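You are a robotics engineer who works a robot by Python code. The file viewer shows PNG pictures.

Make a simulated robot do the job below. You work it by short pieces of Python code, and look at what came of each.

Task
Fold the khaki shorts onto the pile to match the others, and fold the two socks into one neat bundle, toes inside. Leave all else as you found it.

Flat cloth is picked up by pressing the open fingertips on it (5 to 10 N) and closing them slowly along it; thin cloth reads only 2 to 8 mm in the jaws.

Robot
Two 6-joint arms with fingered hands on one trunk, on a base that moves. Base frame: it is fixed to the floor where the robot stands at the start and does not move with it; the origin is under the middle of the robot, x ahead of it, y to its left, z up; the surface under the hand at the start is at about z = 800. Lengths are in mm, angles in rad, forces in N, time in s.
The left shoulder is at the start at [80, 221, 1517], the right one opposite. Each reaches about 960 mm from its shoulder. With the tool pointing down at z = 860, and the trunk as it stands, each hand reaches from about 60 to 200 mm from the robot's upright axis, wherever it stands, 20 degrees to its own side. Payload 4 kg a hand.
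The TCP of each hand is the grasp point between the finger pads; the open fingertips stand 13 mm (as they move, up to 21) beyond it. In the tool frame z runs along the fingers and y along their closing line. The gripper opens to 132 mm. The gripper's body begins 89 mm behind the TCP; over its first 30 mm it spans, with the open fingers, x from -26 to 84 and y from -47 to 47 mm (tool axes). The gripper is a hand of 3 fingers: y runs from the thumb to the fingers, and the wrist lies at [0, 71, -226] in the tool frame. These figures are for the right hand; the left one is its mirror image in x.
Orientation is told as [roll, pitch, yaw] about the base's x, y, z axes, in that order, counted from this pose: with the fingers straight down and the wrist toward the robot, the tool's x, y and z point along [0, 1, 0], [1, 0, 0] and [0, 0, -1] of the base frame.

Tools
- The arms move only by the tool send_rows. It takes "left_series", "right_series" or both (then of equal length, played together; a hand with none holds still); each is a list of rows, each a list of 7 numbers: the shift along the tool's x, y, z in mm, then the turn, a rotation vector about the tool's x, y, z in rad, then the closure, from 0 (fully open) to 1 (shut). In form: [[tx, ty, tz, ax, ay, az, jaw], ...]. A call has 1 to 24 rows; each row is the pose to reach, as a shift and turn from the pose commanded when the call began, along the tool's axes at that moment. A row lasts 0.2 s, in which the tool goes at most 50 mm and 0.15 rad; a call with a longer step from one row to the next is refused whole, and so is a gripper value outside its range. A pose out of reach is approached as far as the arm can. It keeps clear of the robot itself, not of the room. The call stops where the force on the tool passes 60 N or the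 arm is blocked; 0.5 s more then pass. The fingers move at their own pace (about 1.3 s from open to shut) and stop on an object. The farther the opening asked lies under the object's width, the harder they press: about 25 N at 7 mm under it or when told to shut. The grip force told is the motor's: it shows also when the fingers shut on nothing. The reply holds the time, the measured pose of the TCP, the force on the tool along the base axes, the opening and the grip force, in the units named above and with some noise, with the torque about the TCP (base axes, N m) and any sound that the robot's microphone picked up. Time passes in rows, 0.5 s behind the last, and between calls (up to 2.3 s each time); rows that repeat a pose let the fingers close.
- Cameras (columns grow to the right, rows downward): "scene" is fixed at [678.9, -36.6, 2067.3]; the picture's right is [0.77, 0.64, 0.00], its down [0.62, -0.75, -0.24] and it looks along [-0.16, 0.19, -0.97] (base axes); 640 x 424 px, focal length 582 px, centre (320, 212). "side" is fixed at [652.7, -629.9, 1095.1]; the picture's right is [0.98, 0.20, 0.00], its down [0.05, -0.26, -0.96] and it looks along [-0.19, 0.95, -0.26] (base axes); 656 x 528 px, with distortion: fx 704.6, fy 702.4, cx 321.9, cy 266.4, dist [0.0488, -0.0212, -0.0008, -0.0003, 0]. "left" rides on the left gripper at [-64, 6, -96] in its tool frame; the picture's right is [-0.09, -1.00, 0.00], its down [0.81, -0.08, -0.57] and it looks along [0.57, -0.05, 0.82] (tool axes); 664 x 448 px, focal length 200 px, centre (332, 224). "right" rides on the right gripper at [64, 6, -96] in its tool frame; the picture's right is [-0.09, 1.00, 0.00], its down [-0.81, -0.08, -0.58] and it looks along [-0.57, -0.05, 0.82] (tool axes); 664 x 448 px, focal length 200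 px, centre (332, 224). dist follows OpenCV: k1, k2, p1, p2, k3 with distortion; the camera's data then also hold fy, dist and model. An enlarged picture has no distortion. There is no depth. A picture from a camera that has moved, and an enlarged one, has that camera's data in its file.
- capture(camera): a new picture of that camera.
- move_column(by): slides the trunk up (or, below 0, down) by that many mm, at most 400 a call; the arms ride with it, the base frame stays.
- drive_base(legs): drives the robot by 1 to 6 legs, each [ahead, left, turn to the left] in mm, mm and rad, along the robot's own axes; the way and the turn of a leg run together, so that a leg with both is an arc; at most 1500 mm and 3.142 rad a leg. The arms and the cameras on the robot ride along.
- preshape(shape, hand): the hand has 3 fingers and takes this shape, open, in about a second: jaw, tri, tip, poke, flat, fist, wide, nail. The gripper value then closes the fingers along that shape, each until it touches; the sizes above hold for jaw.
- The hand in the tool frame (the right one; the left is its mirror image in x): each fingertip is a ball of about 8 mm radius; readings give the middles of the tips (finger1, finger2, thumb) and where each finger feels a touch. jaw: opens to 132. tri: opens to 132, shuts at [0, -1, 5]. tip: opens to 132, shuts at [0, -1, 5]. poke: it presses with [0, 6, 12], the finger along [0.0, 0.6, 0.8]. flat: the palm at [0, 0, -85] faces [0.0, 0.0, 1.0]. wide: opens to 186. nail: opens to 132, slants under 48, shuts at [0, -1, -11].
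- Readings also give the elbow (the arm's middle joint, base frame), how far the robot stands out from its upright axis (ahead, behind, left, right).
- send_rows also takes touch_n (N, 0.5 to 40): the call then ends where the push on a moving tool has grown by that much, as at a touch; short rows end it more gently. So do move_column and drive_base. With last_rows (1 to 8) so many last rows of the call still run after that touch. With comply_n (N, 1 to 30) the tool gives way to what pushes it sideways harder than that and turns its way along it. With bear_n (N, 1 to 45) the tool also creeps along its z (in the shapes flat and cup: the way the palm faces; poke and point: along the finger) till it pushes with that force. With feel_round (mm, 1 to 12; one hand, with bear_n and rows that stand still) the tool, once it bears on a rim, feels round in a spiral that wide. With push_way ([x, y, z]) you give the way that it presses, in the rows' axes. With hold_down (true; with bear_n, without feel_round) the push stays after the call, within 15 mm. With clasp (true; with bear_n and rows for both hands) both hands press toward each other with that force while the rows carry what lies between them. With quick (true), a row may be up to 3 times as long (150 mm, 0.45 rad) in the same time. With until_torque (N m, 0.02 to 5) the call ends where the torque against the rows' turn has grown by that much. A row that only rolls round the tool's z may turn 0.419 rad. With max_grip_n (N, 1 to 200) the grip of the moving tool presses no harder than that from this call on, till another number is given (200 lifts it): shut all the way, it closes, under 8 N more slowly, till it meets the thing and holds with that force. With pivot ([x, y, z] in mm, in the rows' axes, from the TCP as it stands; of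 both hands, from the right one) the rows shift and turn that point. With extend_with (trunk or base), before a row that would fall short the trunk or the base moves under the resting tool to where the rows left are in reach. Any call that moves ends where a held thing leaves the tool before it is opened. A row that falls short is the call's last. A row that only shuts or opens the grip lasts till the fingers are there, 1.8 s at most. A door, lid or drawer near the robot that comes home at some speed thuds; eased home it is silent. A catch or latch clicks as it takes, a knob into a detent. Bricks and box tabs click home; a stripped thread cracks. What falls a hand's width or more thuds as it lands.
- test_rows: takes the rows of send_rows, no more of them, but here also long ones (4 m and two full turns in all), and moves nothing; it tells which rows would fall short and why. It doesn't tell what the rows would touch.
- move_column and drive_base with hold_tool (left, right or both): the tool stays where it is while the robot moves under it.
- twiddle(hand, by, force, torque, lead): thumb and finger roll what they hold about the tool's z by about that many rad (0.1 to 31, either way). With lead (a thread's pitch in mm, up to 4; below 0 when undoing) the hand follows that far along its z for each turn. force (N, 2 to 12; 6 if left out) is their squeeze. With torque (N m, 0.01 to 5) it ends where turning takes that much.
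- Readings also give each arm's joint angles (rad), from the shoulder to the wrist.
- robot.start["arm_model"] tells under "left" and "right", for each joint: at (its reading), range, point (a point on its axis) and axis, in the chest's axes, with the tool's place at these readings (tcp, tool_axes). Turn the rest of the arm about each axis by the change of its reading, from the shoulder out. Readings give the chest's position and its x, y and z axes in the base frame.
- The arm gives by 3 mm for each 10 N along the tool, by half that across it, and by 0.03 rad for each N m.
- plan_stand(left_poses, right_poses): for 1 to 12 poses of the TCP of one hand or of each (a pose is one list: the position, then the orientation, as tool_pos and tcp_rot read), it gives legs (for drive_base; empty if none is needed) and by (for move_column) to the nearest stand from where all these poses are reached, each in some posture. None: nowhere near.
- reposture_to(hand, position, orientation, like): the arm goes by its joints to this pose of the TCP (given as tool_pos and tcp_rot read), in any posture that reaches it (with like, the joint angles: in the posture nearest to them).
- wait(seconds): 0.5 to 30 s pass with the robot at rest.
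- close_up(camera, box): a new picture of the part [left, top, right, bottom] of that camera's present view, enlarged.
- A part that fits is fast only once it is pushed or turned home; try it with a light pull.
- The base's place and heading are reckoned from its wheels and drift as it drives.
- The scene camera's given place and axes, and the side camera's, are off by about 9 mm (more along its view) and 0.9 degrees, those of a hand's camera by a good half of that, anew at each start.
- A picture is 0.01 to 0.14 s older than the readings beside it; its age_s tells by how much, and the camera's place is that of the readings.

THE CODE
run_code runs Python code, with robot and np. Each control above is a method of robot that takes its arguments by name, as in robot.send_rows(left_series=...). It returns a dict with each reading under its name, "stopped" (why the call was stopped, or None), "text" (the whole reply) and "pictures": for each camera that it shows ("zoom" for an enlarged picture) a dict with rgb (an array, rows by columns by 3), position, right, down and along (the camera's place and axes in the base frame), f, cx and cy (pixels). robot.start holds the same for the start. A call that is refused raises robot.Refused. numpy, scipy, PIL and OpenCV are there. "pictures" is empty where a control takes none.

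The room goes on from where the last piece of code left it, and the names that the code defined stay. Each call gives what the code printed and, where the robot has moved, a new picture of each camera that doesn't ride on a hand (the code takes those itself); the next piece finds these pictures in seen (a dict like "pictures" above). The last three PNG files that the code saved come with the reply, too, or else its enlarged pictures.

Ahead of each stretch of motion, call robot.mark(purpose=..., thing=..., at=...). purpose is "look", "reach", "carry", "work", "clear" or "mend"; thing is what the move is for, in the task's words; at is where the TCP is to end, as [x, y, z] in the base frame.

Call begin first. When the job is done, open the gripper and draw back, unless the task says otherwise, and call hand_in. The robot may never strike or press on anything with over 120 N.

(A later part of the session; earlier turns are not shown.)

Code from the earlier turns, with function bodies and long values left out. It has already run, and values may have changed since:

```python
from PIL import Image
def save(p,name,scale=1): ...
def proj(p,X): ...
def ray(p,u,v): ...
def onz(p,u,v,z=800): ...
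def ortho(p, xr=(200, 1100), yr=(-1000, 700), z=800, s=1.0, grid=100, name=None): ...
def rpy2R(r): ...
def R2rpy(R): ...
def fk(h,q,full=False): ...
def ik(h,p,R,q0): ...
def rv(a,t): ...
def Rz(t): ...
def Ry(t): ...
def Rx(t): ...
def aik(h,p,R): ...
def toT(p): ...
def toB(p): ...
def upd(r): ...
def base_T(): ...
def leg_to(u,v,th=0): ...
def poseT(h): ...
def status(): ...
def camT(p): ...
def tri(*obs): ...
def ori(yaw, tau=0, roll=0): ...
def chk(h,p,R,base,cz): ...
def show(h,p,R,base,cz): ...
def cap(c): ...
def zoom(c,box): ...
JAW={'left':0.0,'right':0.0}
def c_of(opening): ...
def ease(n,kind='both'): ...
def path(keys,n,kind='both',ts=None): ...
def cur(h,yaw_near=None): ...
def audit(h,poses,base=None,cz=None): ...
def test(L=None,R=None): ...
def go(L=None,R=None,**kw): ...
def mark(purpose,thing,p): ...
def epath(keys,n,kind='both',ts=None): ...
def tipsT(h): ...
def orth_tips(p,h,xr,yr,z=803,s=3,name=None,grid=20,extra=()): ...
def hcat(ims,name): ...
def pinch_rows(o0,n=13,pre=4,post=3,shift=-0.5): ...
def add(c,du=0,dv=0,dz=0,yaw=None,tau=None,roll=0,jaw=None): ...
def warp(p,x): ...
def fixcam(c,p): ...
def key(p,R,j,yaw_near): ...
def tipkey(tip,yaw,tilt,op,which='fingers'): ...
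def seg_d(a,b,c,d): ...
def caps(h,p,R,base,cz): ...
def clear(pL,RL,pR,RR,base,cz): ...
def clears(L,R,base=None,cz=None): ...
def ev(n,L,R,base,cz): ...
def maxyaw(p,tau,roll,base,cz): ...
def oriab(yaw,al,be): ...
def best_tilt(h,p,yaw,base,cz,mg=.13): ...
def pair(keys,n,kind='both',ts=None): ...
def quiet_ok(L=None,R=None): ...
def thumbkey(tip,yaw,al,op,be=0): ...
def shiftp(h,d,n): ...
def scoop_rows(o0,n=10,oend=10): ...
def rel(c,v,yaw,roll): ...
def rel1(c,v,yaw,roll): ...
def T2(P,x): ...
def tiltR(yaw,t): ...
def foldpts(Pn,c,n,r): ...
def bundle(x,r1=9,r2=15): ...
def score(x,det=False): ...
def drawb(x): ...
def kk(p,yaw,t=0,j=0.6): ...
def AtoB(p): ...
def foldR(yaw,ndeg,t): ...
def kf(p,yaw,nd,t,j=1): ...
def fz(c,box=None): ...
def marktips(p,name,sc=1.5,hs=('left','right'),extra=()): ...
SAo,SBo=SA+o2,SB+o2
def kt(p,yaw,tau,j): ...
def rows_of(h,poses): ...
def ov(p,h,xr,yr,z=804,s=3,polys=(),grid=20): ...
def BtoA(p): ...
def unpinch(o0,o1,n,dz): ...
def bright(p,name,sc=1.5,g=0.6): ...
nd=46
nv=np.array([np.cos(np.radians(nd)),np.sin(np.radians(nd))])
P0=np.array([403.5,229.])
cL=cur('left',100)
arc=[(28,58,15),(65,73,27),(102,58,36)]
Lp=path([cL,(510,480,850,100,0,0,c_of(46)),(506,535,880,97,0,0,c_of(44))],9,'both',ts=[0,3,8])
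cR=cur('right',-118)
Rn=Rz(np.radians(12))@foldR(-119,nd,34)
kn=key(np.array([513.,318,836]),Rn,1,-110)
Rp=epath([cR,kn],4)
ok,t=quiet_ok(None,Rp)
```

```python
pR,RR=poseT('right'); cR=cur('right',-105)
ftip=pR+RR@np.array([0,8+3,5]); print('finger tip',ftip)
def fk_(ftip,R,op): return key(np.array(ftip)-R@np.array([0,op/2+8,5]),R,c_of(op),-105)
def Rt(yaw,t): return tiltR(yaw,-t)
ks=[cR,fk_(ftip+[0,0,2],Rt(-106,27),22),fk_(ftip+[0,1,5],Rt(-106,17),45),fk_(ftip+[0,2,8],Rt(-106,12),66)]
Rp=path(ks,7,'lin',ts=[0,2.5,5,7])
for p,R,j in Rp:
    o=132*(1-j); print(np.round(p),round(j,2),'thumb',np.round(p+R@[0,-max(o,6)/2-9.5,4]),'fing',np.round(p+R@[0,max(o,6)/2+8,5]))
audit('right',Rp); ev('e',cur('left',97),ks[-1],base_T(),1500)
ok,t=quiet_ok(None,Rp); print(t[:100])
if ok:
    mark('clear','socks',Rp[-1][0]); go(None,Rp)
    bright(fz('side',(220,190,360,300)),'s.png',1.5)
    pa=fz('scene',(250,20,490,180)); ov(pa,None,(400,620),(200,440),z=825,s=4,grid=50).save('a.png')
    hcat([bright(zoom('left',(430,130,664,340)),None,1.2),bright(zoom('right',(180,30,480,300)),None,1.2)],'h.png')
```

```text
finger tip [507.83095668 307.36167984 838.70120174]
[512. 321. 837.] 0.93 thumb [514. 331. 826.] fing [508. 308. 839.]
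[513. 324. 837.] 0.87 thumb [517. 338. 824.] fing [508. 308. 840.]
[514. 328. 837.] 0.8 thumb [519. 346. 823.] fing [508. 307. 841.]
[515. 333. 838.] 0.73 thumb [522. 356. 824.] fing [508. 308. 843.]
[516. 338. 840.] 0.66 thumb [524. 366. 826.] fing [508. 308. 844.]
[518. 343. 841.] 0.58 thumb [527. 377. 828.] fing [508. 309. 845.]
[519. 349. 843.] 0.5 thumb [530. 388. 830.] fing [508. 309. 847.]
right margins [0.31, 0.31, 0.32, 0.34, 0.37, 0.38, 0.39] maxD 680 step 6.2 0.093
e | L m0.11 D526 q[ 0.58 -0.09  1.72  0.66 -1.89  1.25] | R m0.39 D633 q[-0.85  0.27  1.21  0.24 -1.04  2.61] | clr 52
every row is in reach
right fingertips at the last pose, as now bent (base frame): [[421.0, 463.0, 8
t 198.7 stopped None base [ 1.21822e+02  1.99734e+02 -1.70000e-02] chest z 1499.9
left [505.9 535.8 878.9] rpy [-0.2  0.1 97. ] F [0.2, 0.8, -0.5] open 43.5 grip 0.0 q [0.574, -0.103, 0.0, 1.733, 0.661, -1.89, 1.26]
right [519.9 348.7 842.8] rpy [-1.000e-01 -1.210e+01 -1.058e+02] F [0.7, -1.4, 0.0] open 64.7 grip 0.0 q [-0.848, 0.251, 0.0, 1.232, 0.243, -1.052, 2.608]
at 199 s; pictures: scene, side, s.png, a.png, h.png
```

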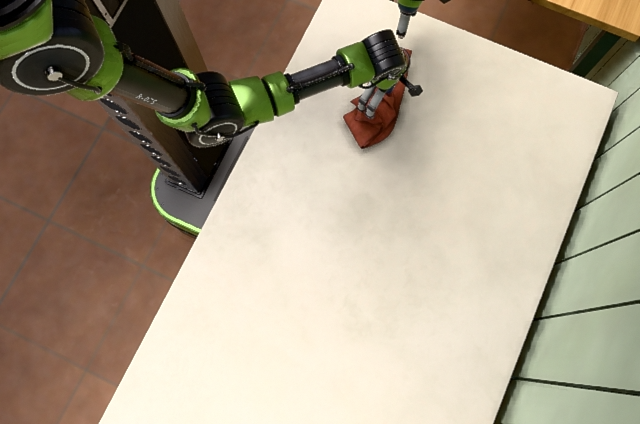

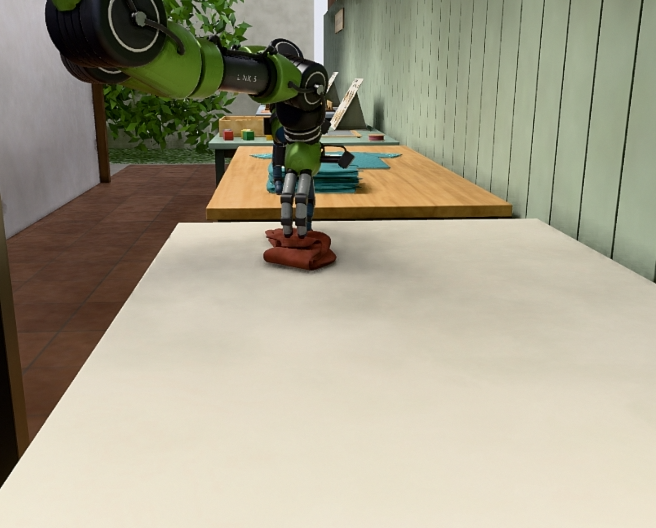

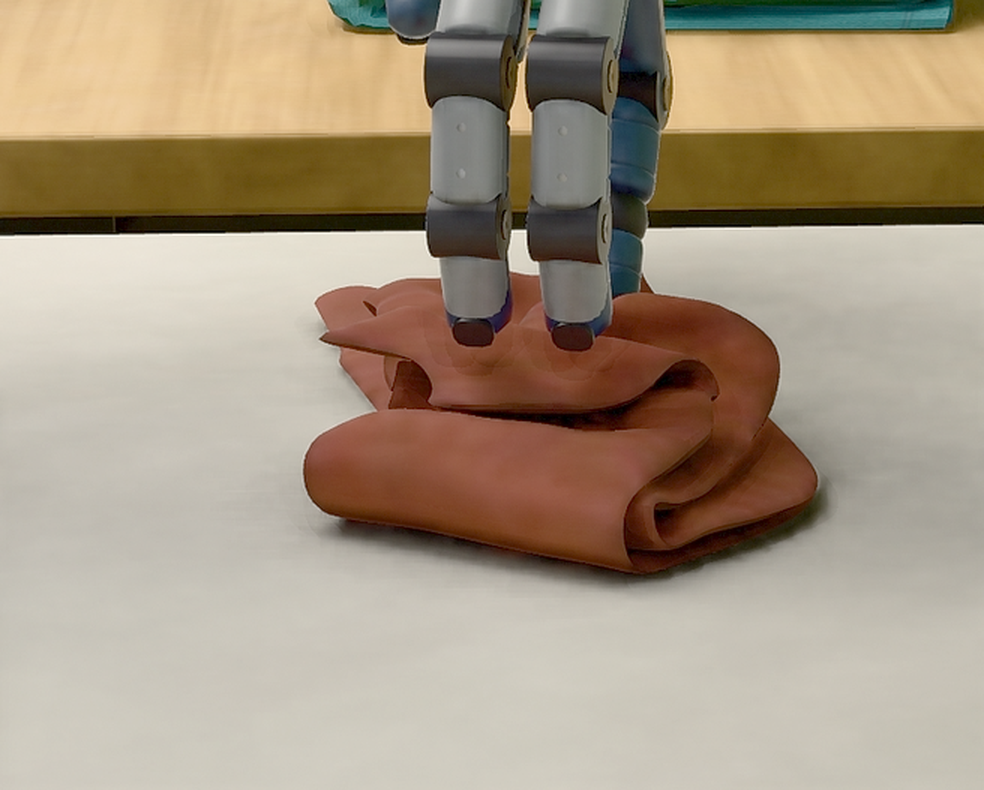

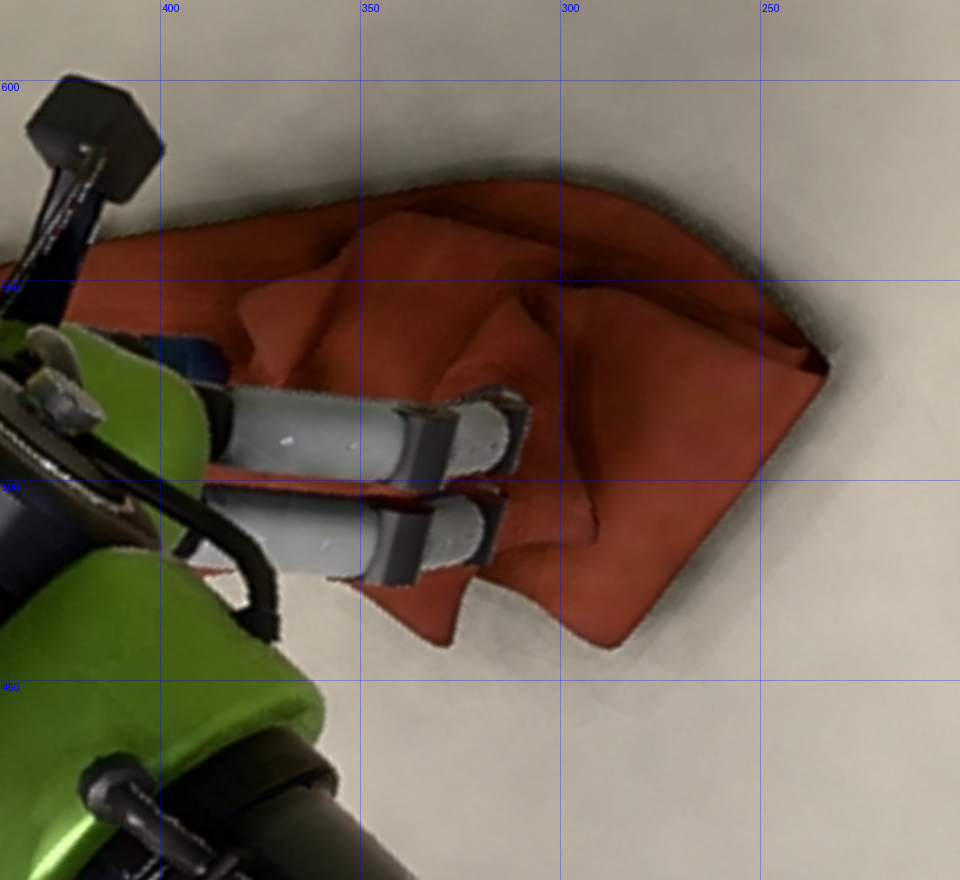

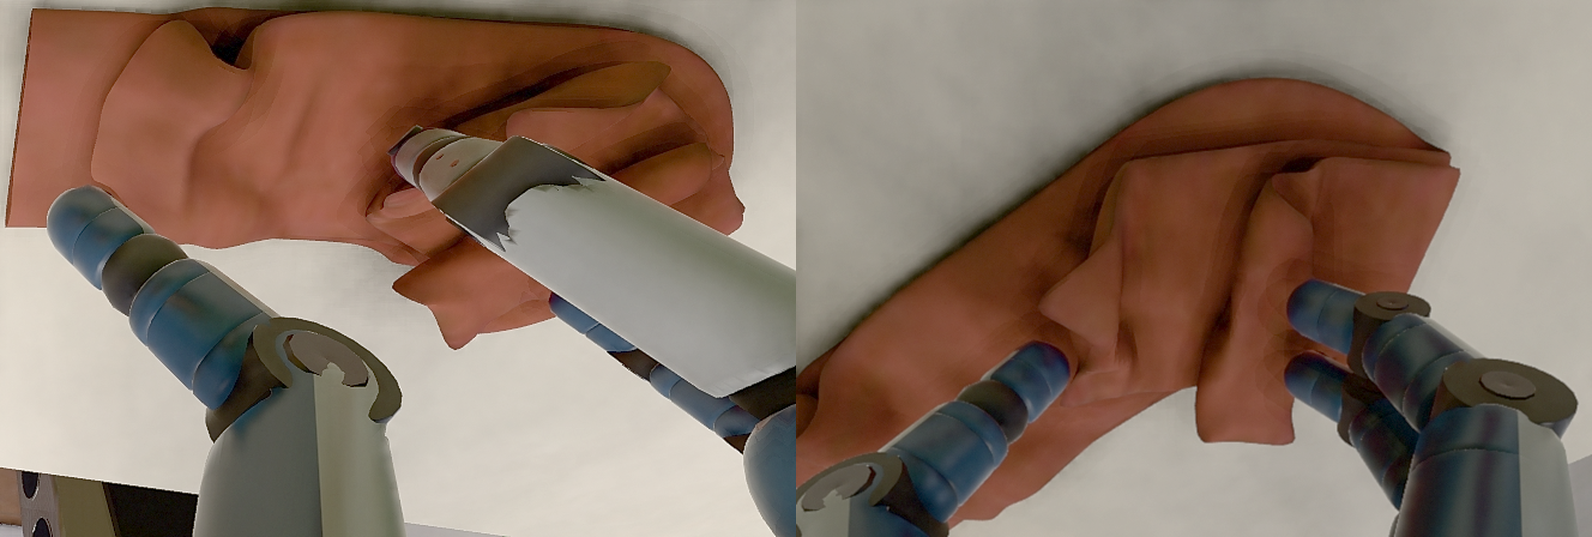

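```python
def two(th,fz_,D,yaw):
    """thumb tip centre th, fingers D away along yaw at height fz_"""
    dz=fz_-th[2]; Lc=np.hypot(D,dz); t=np.degrees(np.arcsin(dz/Lc)+np.arctan2(1,Lc)); R=tiltR(yaw,-t); op=Lc-17.5
    return key(np.array(th,float)-R@np.array([0,-op/2-9.5,4]),R,c_of(op),yaw)
cR=cur('right',-106); print(np.round(tipsT('right'),1))
ks=[cR,two([531,389,830],854,105,-112),two([532,390,827],848,126,-115),two([532,390,820],836,126,-115)]
Rp=path(ks,8,'both',ts=[0,3,6,8])
for p,R,j in Rp:
    o=132*(1-j); print(np.round(p),round(j,2),'thumb',np.round(p+R@[0,-max(o,6)/2-9.5,4]),'fing',np.round(p+R@[0,max(o,6)/2+8,5]))
audit('right',Rp); ok,t=quiet_ok(None,Rp); print(t[:100])
if ok:
    mark('mend','socks',Rp[-1][0]); go(None,Rp)
    print(np.round(tipsT('right'),1))
    bright(fz('side',(220,190,360,300)),'s.png',1.5)
    pr=cap('right'); I=ov(pr,'right',(420,600),(220,420),z=832,s=4); Image.fromarray((255*(np.array(I)/255.)**.6).astype('uint8')).save('a.png')
    hcat([bright(zoom('left',(430,130,664,340)),None,1.2),bright(zoom('right',(180,30,520,330)),None,1.2)],'h.png')
```

```text
[[520.4 305.7 846.4]
 [496.7 312.3 846.3]
 [531.2 386.3 830.6]]
[518. 347. 844.] 0.47 thumb [531. 388. 830.] fing [506. 306. 848.]
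[515. 345. 846.] 0.4 thumb [531. 389. 831.] fing [500. 300. 852.]
[512. 341. 847.] 0.33 thumb [531. 389. 830.] fing [493. 293. 854.]
[509. 337. 846.] 0.25 thumb [531. 389. 829.] fing [486. 285. 854.]
[506. 334. 844.] 0.18 thumb [532. 390. 828.] fing [480. 278. 851.]
[505. 333. 841.] 0.16 thumb [532. 390. 826.] fing [479. 276. 846.]
[505. 333. 835.] 0.17 thumb [532. 390. 822.] fing [479. 276. 839.]
[505. 333. 833.] 0.17 thumb [532. 390. 820.] fing [479. 276. 836.]
right margins [0.37, 0.31, 0.26, 0.23, 0.22, 0.22, 0.23, 0.24] maxD 633 step 5.3 0.043
every row is in reach
right fingertips at the last pose, as now bent (base frame): [[404.0, 412.0, 8
t 201.0 stopped None base [ 1.21822e+02  1.99734e+02 -1.70000e-02] chest z 1500.0
left [505.9 535.8 878.9] rpy [-0.2  0.1 97. ] F [0.3, 0.1, -0.9] open 43.5 grip 0.0 q [0.574, -0.101, 0.0, 1.731, 0.661, -1.89, 1.26]
right [505.7 332.4 831.3] rpy [ 1.000e-01 -7.600e+00 -1.151e+02] F [-0.2, 0.5, -0.1] open 110.9 grip 0.0 q [-0.845, 0.136, 0.0, 1.346, 0.197, -0.942, 2.766]
[[489.9 270.1 833.9]
 [467.4 280.5 833.4]
 [532.6 388.7 818.7]]
at 201 s; pictures: scene, side, s.png, a.png, h.png
```

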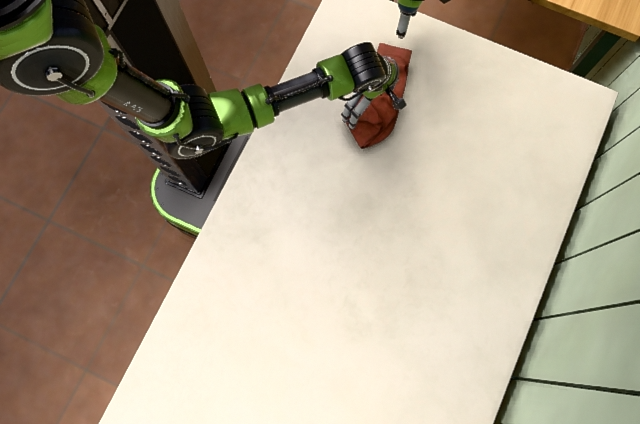

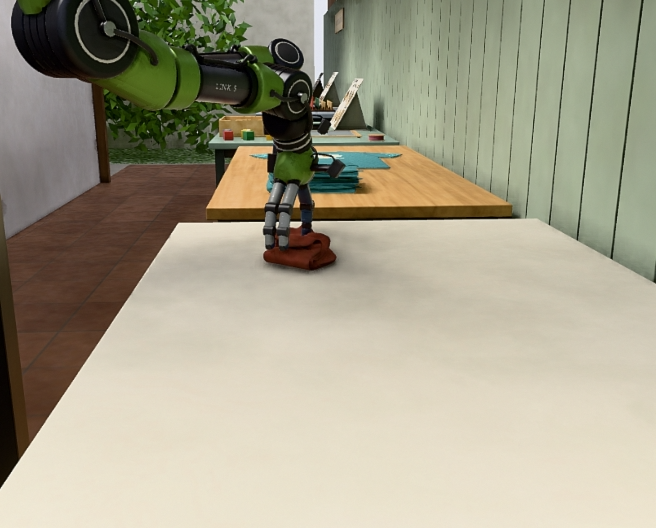

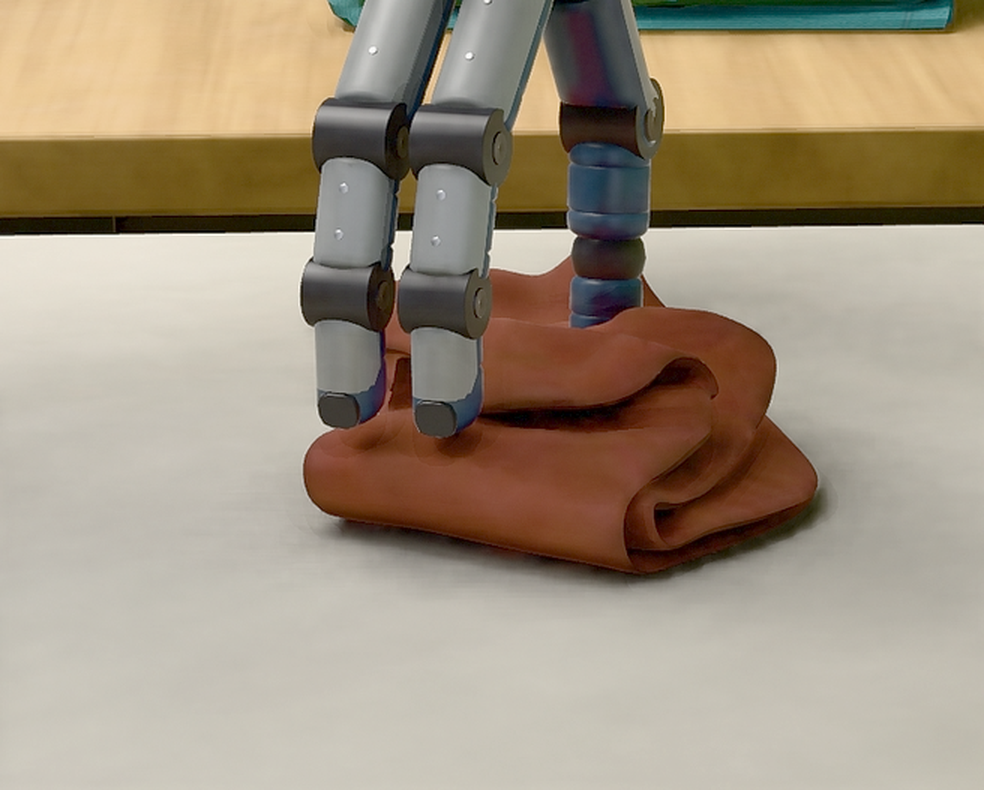

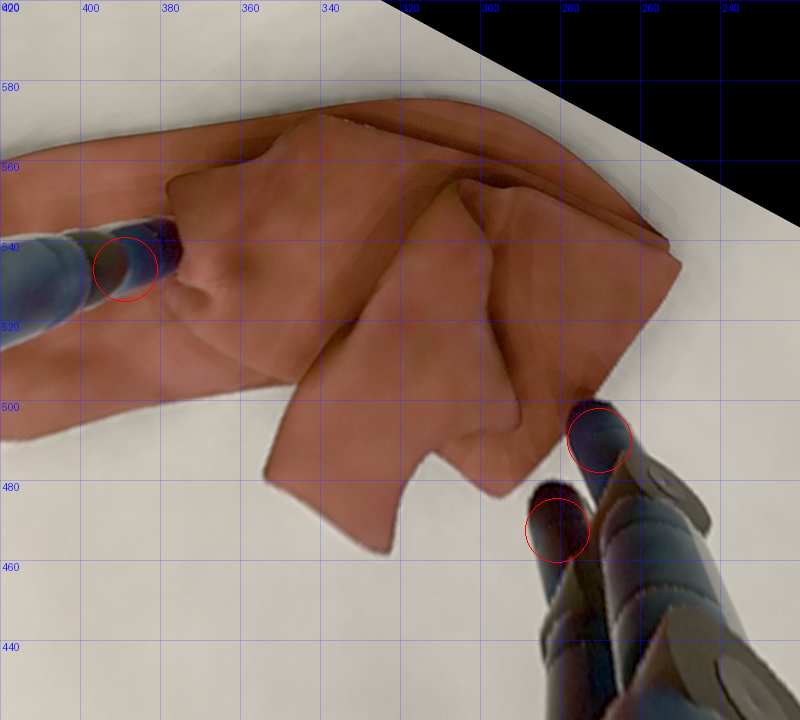

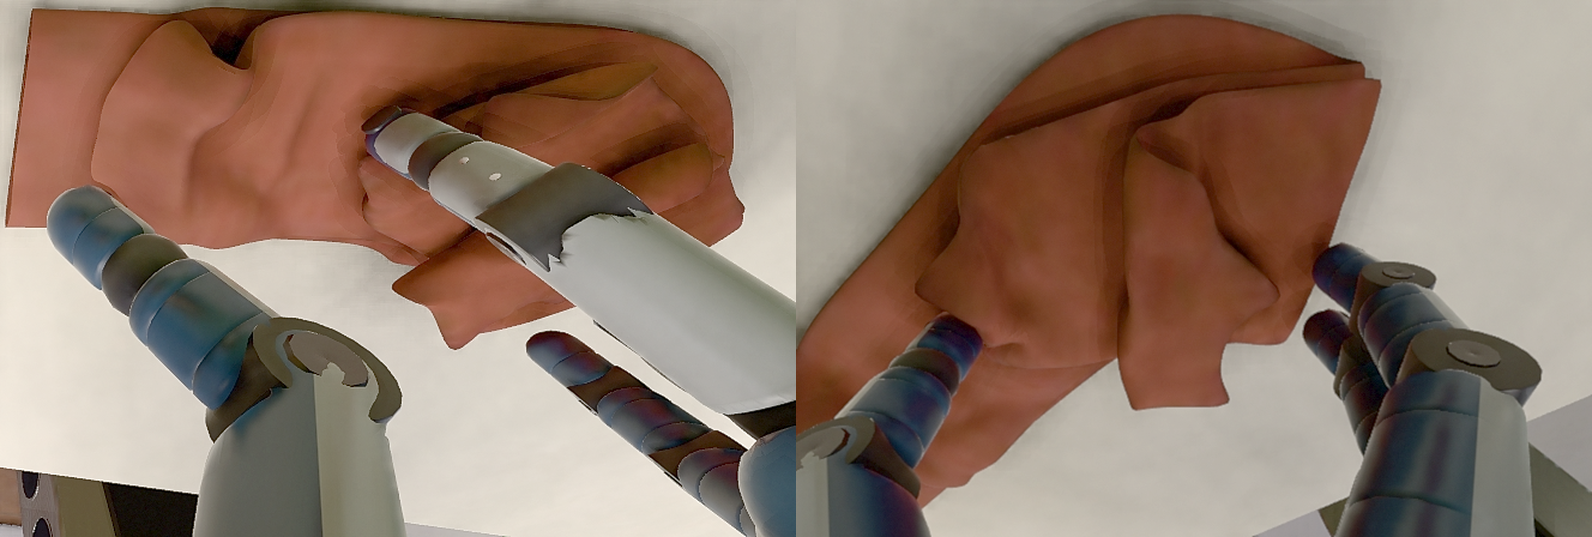

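```python
mark('mend','socks',[525,372,826])
go(None,shiftp('right',(0,0,-9),3),touch_n=2.5)
th=tipsT('right')[2].copy(); print(th); th[2]-=0.5
cR=cur('right',-115)
prof=[(118,827),(108,826),(98,826),(88,828),(78,831),(68,834),(58,836),(48,835),(40,833)]
Rp=[]
for D,zf in prof:
    k=two(th,zf,D,-115); Rp.append((np.array(k[:3]),ori(*k[3:6]),k[6]))
audit('right',Rp); ev('e',cur('left',97),k,base_T(),1500); ok,t=quiet_ok(None,Rp); print(t[:100])
if ok:
    go(None,Rp); print(np.round(tipsT('right'),1))
    bright(fz('side',(220,190,360,300)),'s.png',1.5)
    pa=fz('scene',(250,20,490,180)); ov(pa,None,(400,620),(200,440),z=825,s=4,grid=50).save('a.png')
    hcat([bright(zoom('left',(430,130,664,340)),None,1.2),bright(zoom('right',(180,30,520,330)),None,1.2)],'h.png')
```

```text
t 202.5 stopped stopped in row 3 (right hand): the force on the tool changed by as much as was asked; the commanded pose now lies on the row's line, as far along as the tool got base [ 1.21822e+02  1.99734e+02 -1.70000e-02] chest z 1500.0
left [506.  535.8 878.8] rpy [-0.2  0.1 97. ] F [0.0, 0.1, -0.3] open 43.5 grip 0.1 q [0.574, -0.101, 0.0, 1.731, 0.661, -1.89, 1.26]
right [505.9 333.2 824.8] rpy [ 1.000e-01 -7.300e+00 -1.149e+02] F [-1.0, 0.4, 1.6] open 111.0 grip 0.0 q [-0.843, 0.141, 0.0, 1.316, 0.204, -0.916, 2.756]
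[532.54831352 389.66860709 812.42975308]
right margins [0.25, 0.24, 0.23, 0.21, 0.19, 0.16, 0.14, 0.13, 0.12] maxD 714 step 5.5 0.081
e | L m0.12 D527 q[ 0.58 -0.09  1.72  0.66 -1.89  1.25] | R m0.12 D714 q[-0.91  0.67  0.49  0.05 -0.97  2.88] | clr 8
every row is in reach
right fingertips at the last pose, as now bent (base frame): [[409.0, 438.0, 8
t 204.9 stopped None base [ 1.21822e+02  1.99734e+02 -1.70000e-02] chest z 1501.1
left [506.  535.7 878.9] rpy [-0.2  0.1 97. ] F [0.8, 0.2, -0.2] open 43.5 grip 0.0 q [0.572, -0.103, 0.0, 1.735, 0.661, -1.89, 1.262]
right [524.3 372.8 825.5] rpy [-1.000e-01 -2.920e+01 -1.149e+02] F [-0.6, -1.0, 0.2] open 27.8 grip 0.0 q [-0.913, 0.618, 0.0, 0.585, 0.052, -1.019, 2.883]
[[526.9 350.5 831. ]
 [505.4 360.8 831.8]
 [530.4 385.9 814.2]]
at 205 s; pictures: scene, side, s.png, a.png, h.png
```

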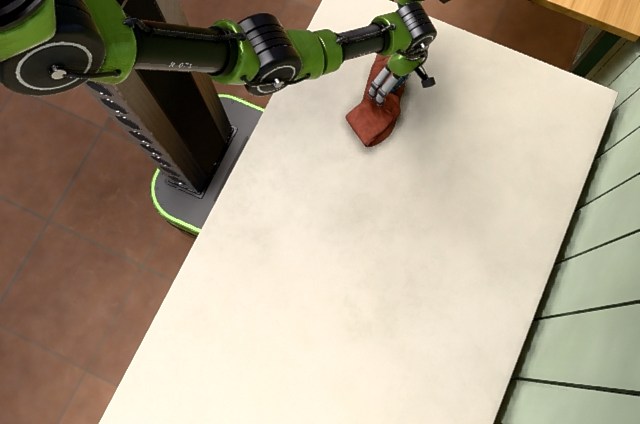

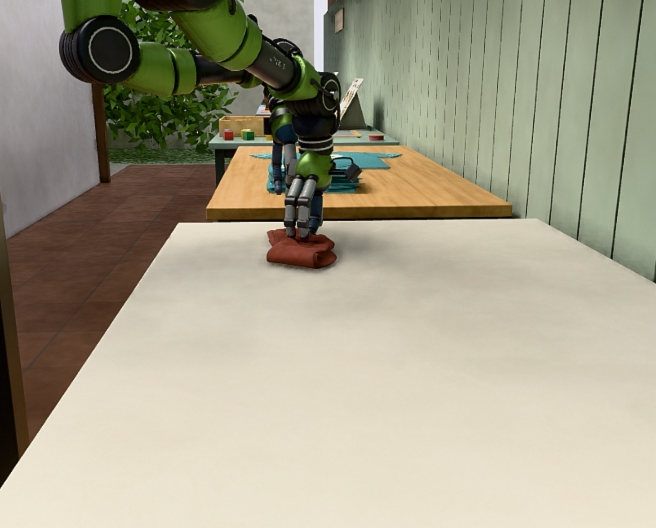

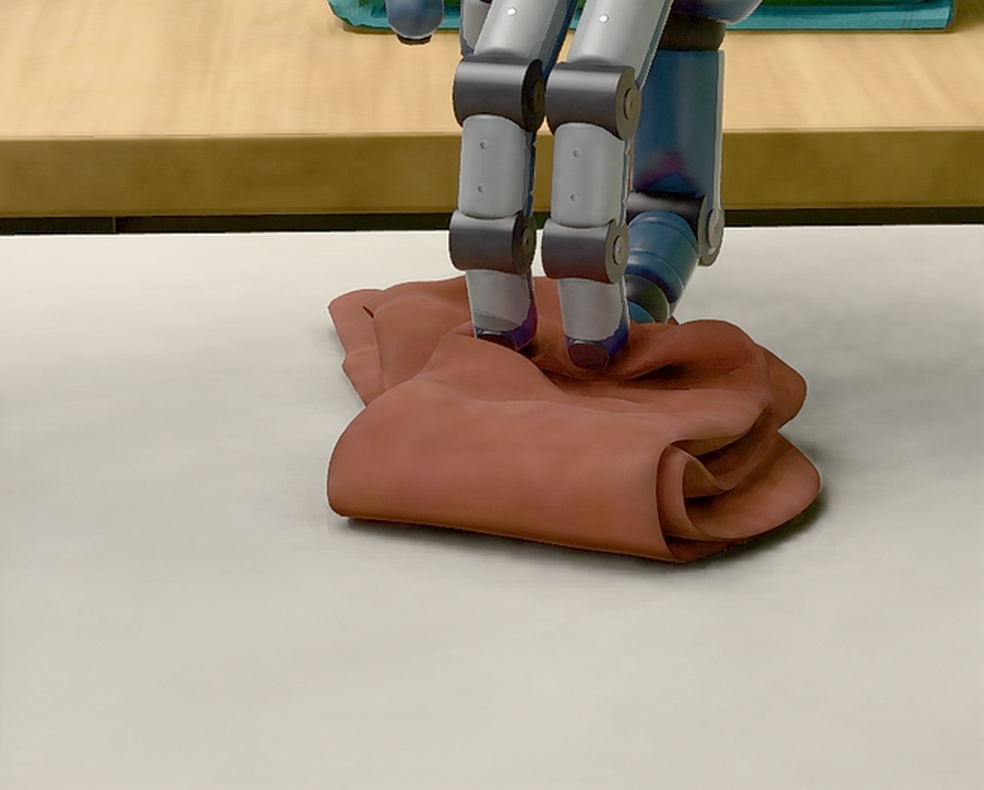

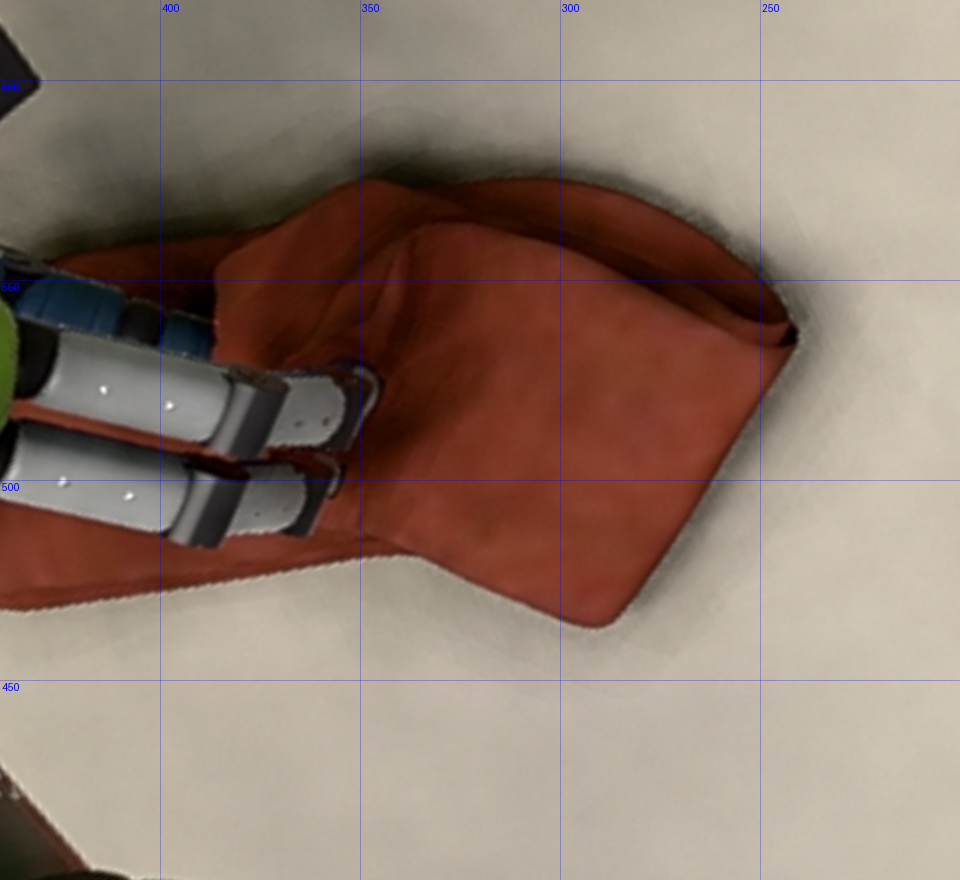

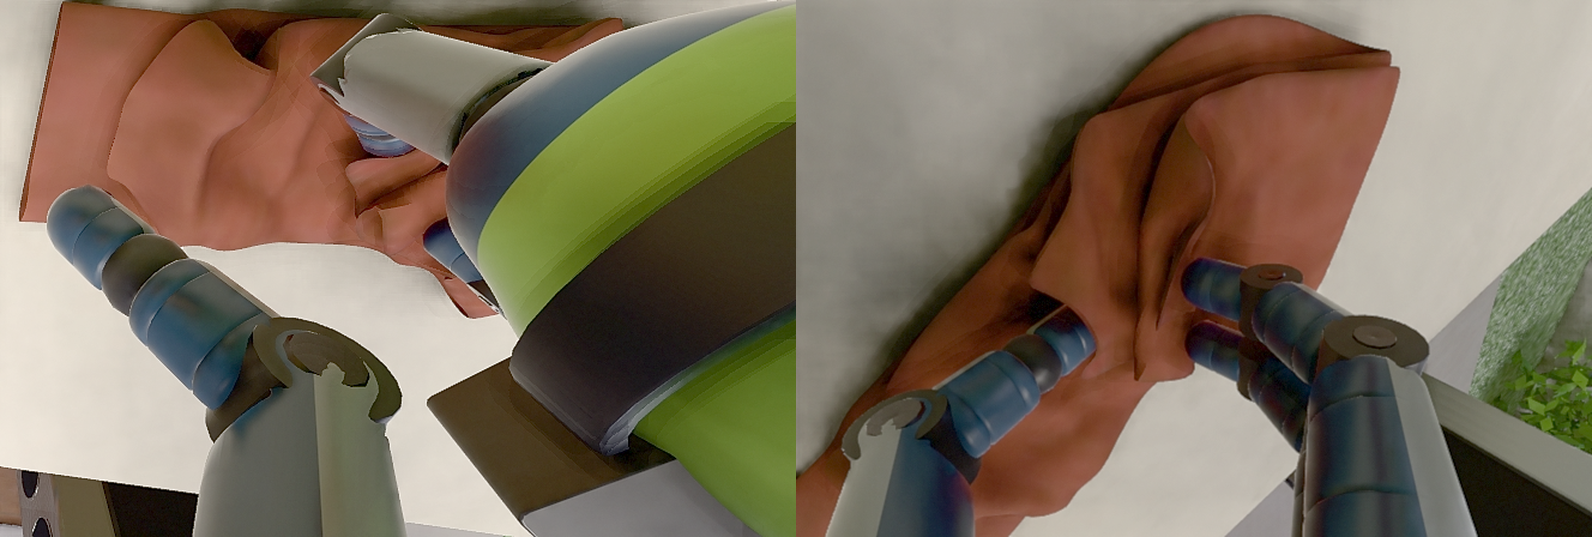

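```python
cR=cur('right',-115)
ks=[cR,two([534,394,824],841,48,-115),two([535,397,842],856,54,-115),kk([512,335,885],-115,-5,c_of(50)),kk([495,285,900],-115,0,c_of(50))]
Rp=epath(ks,9)
for p,R,j in Rp[:6]:
    o=132*(1-j); print(np.round(p),round(j,2),'thumb',np.round(p+R@[0,-max(o,6)/2-9.5,4]),'fing',np.round(p+R@[0,max(o,6)/2+8,5]))
pL_,RL_=poseT('left'); audit('right',Rp); clears([(pL_,RL_,JAW['left'])]*len(Rp),Rp)
ok,t=quiet_ok(None,Rp); print(t[:100])
if ok:
    mark('clear','socks',Rp[-1][0]); go(None,Rp)
    bright(fz('side',(220,190,360,300)),'s.png',1.5)
    pl=cap('left');pr=cap('right')
    g=lambda I:Image.fromarray((255*(np.array(I)/255.)**.6).astype('uint8'))
    hcat([g(ov(pl,None,(430,610),(220,550),z=812,s=2.4)),g(ov(pr,None,(430,610),(220,550),z=822,s=2.4))],'a.png')
    hcat([bright(zoom('left',(340,100,664,340)),None,1.2),bright(zoom('right',(100,100,440,380)),None,1.2)],'h.png')
```

```text
[524. 373. 826.] 0.78 thumb [532. 390. 812.] fing [515. 353. 832.]
[524. 373. 831.] 0.77 thumb [533. 392. 817.] fing [514. 352. 836.]
[524. 373. 841.] 0.74 thumb [534. 395. 828.] fing [513. 350. 844.]
[524. 372. 857.] 0.7 thumb [535. 397. 845.] fing [512. 347. 859.]
[520. 360. 871.] 0.66 thumb [533. 388. 861.] fing [506. 331. 871.]
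[513. 338. 884.] 0.62 thumb [527. 368. 877.] fing [499. 307. 882.]
right margins [0.13, 0.14, 0.15, 0.16, 0.19, 0.23, 0.27, 0.31, 0.32] maxD 709 step 27.2 0.082
clear [9, 13, 20, 29, 52, 80, 107, 128, 137]
every row is in reach
right fingertips at the last pose, as now bent (base frame): [[410.0, 381.0, 8
t 207.5 stopped None base [ 1.21822e+02  1.99734e+02 -1.70000e-02] chest z 1500.0
left [506.  535.6 878.9] rpy [-0.2  0.1 97. ] F [0.1, -1.2, -0.5] open 43.5 grip 0.0 q [0.574, -0.101, 0.0, 1.731, 0.661, -1.89, 1.26]
right [494.6 283.7 901.7] rpy [ 3.00e-01 -1.00e-01 -1.15e+02] F [-0.4, 0.3, 0.0] open 49.5 grip 0.1 q [-0.75, -0.07, 0.0, 1.763, 0.286, -1.051, 2.683]
at 207 s; pictures: scene, side, s.png, a.png, h.png
```

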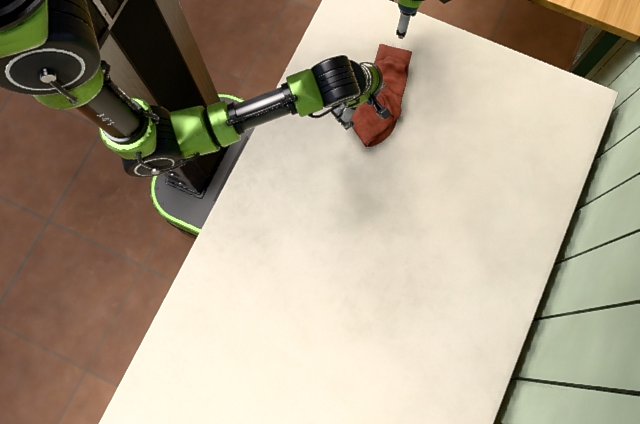

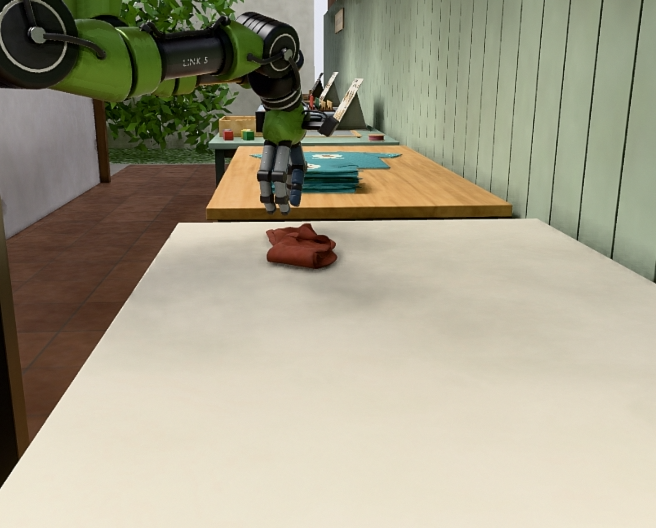

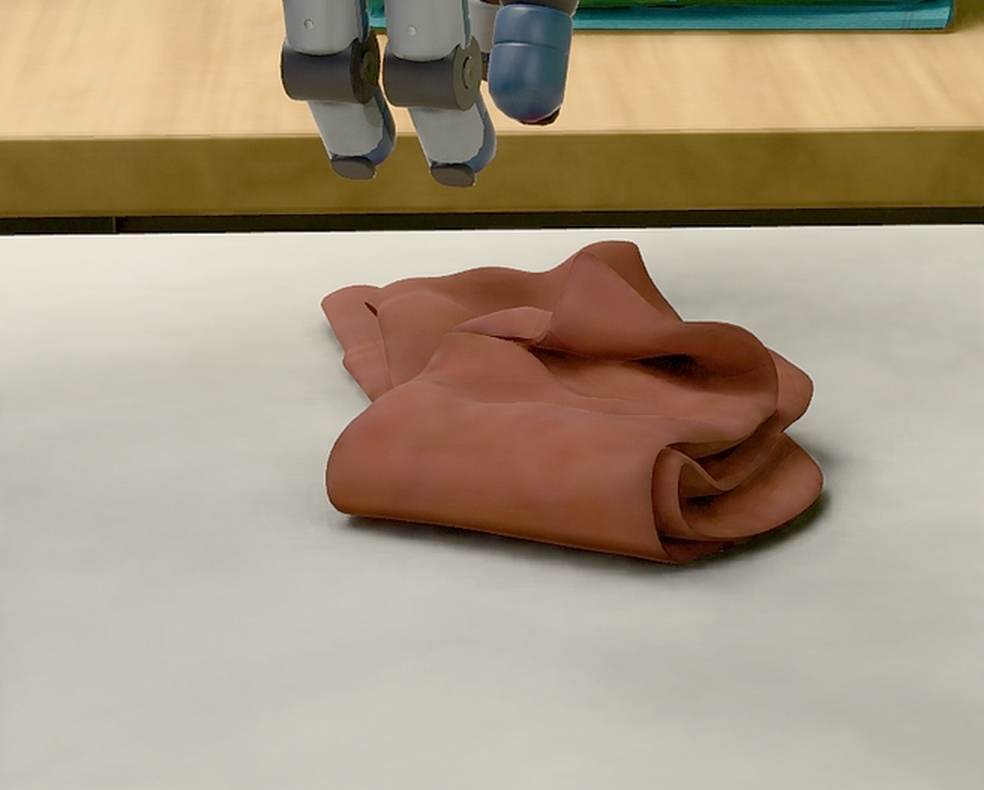

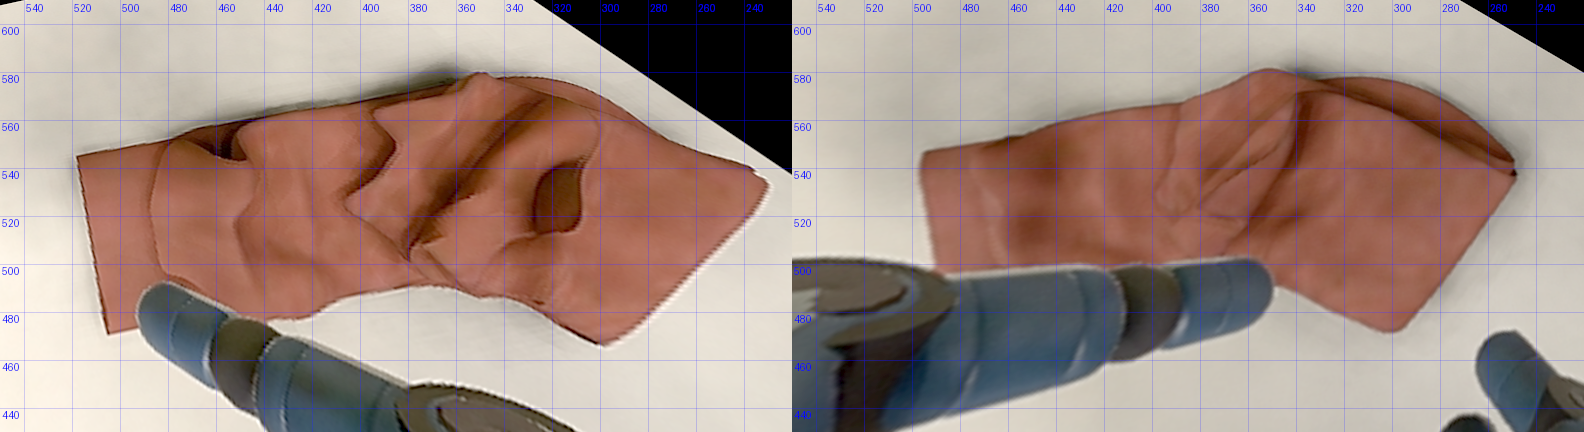

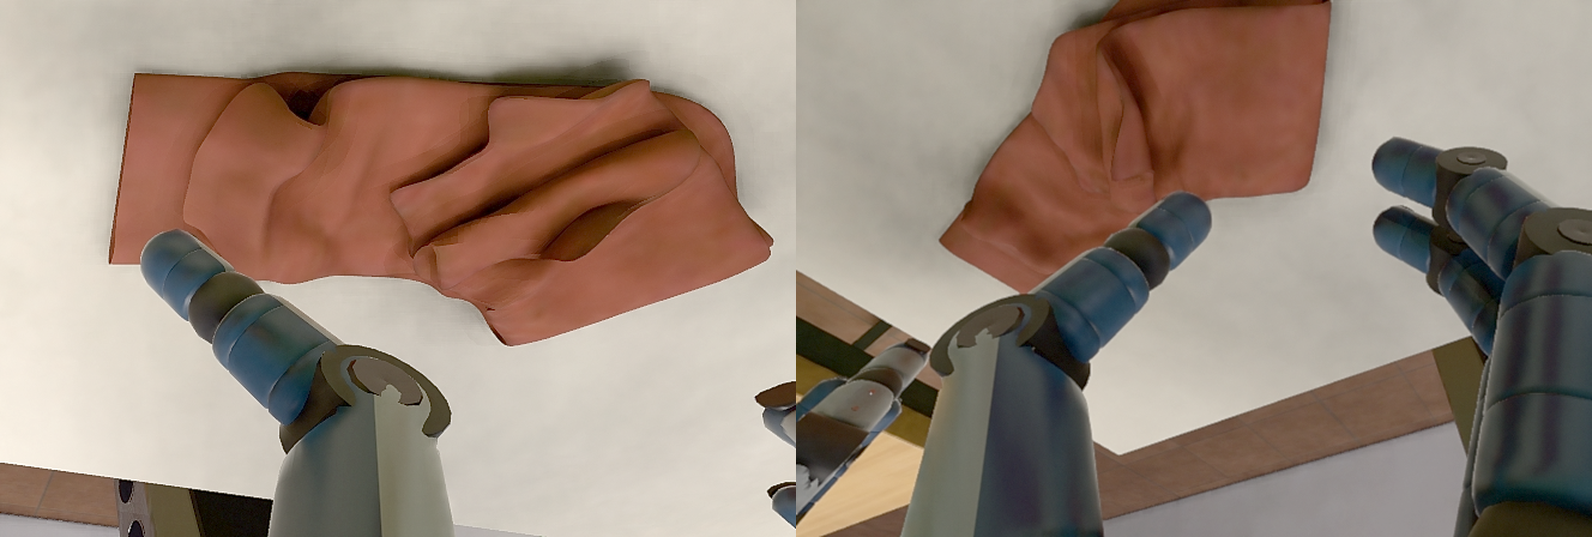

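```python
cL=cur('left',97); cR=cur('right',-115); j36=c_of(37)
kL=kk([510.5,478,834],99.5,2.5,j36)
Lp=epath([cL,kk([509,492,868],99,1,c_of(40)),kL],10)
Rp=epath([cR,kk([500,180,925],-120,0,c_of(50)),kk([500,10,935],-125,0,c_of(50))],10)
audit('left',Lp);audit('right',Rp)
b=base_T()
for p,t in (([522,440,875],12),([524,385,900],25),([522,335,852],38),([520,300,852],38),([515,280,850],15)): ev(str(p),kf(p,99.5,-92.5,t),(*Rp[-1][0],-125,0,0,0),b,1500)
ok,t=quiet_ok(Lp,Rp); print(t[:100])
if ok:
    mark('reach','socks',[510,478,817]); go(Lp,Rp)
    pl=cap('left'); g(ov(pl,'left',(440,600),(390,550),z=805,s=4.5)).save('a.png')
```

```text
left margins [0.12, 0.14, 0.16, 0.19, 0.21, 0.24, 0.27, 0.29, 0.31, 0.32] maxD 550 step 10.3 0.009
right margins [0.33, 0.36, 0.4, 0.46, 0.54, 0.53, 0.51, 0.49, 0.49, 0.49] maxD 512 step 34.4 0.028
[522, 440, 875] | L m0.43 D497 q[ 0.15 -0.2   1.83  0.49 -1.58  1.6 ] | R m0.49 D431 q[ 0.08 -0.31  2.07  0.6  -1.41  2.1 ] | clr 301
[524, 385, 900] | L m0.48 D481 q[-0.2  -0.19  1.89  0.22 -1.53  1.93] | R m0.49 D431 q[ 0.08 -0.31  2.07  0.6  -1.41  2.1 ] | clr 219
[522, 335, 852] | L m0.61 D549 q[-0.49 -0.09  1.62 -0.04 -1.4   2.2 ] | R m0.49 D431 q[ 0.08 -0.31  2.07  0.6  -1.41  2.1 ] | clr 117
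[520, 300, 852] | L m0.60 D559 q[-0.58 -0.05  1.58 -0.05 -1.4   2.29] | R m0.49 D431 q[ 0.08 -0.31  2.07  0.6  -1.41  2.1 ] | clr 82
[515, 280, 850] | L m0.71 D526 q[-0.4  -0.15  1.72  0.35 -1.3   2.08] | R m0.49 D431 q[ 0.08 -0.31  2.07  0.6  -1.41  2.1 ] | clr 135
every row is in reach
left fingertips at the last pose, as now bent (base frame): [[365.0, 628.0, 82
t 210.1 stopped None base [ 1.21822e+02  1.99734e+02 -1.70000e-02] chest z 1500.4
left [509.5 478.  836.2] rpy [ 0.1  2.3 99.6] F [0.2, -0.7, -0.6] open 36.7 grip 0.0 q [0.445, -0.145, 0.0, 1.635, 0.714, -1.688, 1.321]
right [497.4  11.7 934.1] rpy [   0.     0.2 -124.8] F [-0.3, 0.0, -0.8] open 49.5 grip 0.1 q [0.096, -0.326, 0.0, 2.084, 0.613, -1.407, 2.079]
at 210 s; pictures: scene, side, a.png
```

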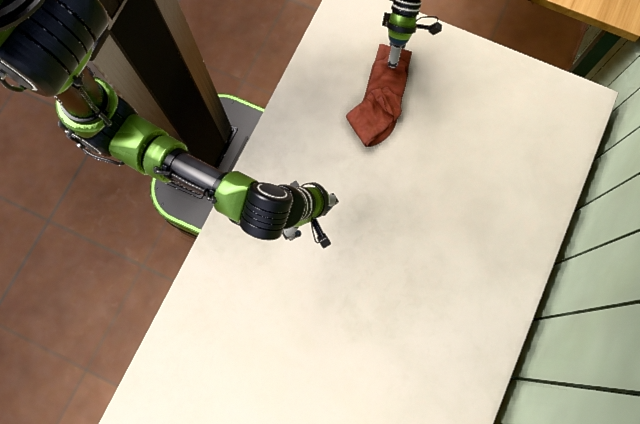

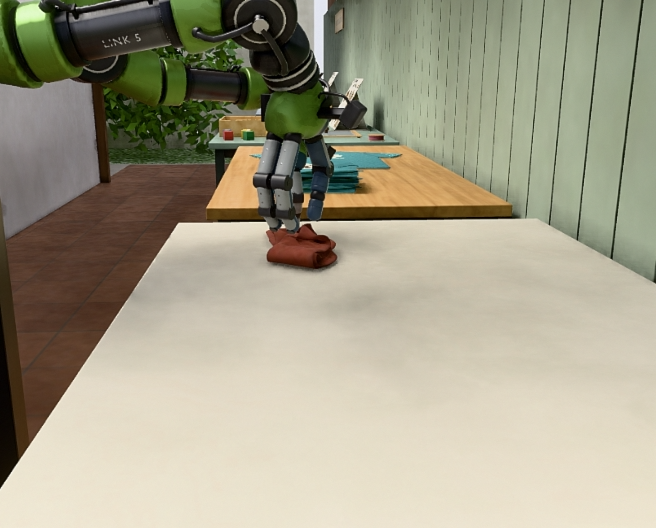

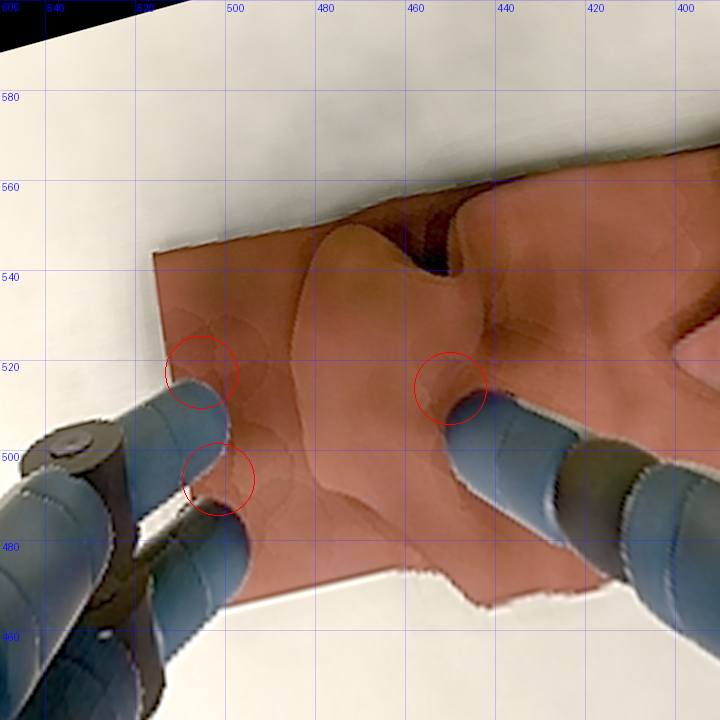

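```python
mark('work','socks',[513,461,815])
go(shiftp('left',(0.5,1,-24),6),None,touch_n=3)
r=upd(robot.send_rows(left_series=pinch_rows(37,n=10,pre=3,post=3),bear_n=7.5)); JAW['left']=1; status()
cL=cur('left',99); P1=np.array(cL[:2]); nd2=-92.5; nv2=np.array([np.cos(np.radians(nd2)),np.sin(np.radians(nd2))])
Lp=epath([cL,kf([*(P1+2*nv2),828],99.5,nd2,0),kf([*(P1+7*nv2),845],99.5,nd2,5)],4)
go(Lp,None)
bright(zoom('left',(200,60,560,330)),'l.png'); bright(fz('side',(230,185,360,285)),'s.png',1.5); bright(fz('scene',(320,30,450,160)),'a.png',1.5)
```

```text
t 211.9 stopped stopped in row 6 (left hand): the force on the tool changed by as much as was asked; the commanded pose now lies on the row's line, as far along as the tool got base [ 1.21822e+02  1.99734e+02 -1.70000e-02] chest z 1500.3
left [510.1 478.4 818.3] rpy [ 0.1  2.3 99.6] F [-0.1, -0.1, 2.1] open 37.3 grip 0.1 q [0.445, -0.134, 0.0, 1.573, 0.71, -1.648, 1.286]
right [497.7  11.8 934. ] rpy [   0.     0.2 -124.8] F [-0.1, 0.9, 0.5] open 49.5 grip 0.1 q [0.094, -0.326, 0.0, 2.084, 0.611, -1.407, 2.079]
t 215.3 stopped None base [ 1.21822e+02  1.99734e+02 -1.70000e-02] chest z 1499.7
left [513.3 463.1 814.4] rpy [ 0.   2.2 99.5] F [-1.0, 1.7, 7.3] open 13.1 grip 25.0 q [0.396, -0.14, 0.0, 1.566, 0.717, -1.606, 1.312]
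right [497.   11.7 934.3] rpy [ 1.000e-01  2.000e-01 -1.248e+02] F [-0.1, 0.8, -0.3] open 49.5 grip 0.0 q [0.094, -0.326, 0.0, 2.084, 0.611, -1.405, 2.079]
t 216.9 stopped None base [ 1.21822e+02  1.99734e+02 -1.70000e-02] chest z 1501.0
left [512.4 455.6 840.5] rpy [-0.8 -4.6 99.5] F [0.0, 0.1, -0.8] open 11.1 grip 24.9 q [0.293, -0.188, 0.0, 1.714, 0.616, -1.588, 1.442]
right [497.5  11.7 934.2] rpy [   0.     0.2 -124.8] F [0.2, 0.2, -1.1] open 49.5 grip 0.0 q [0.094, -0.326, 0.0, 2.084, 0.611, -1.407, 2.079]
at 217 s; pictures: scene, side, l.png, s.png, a.png
```

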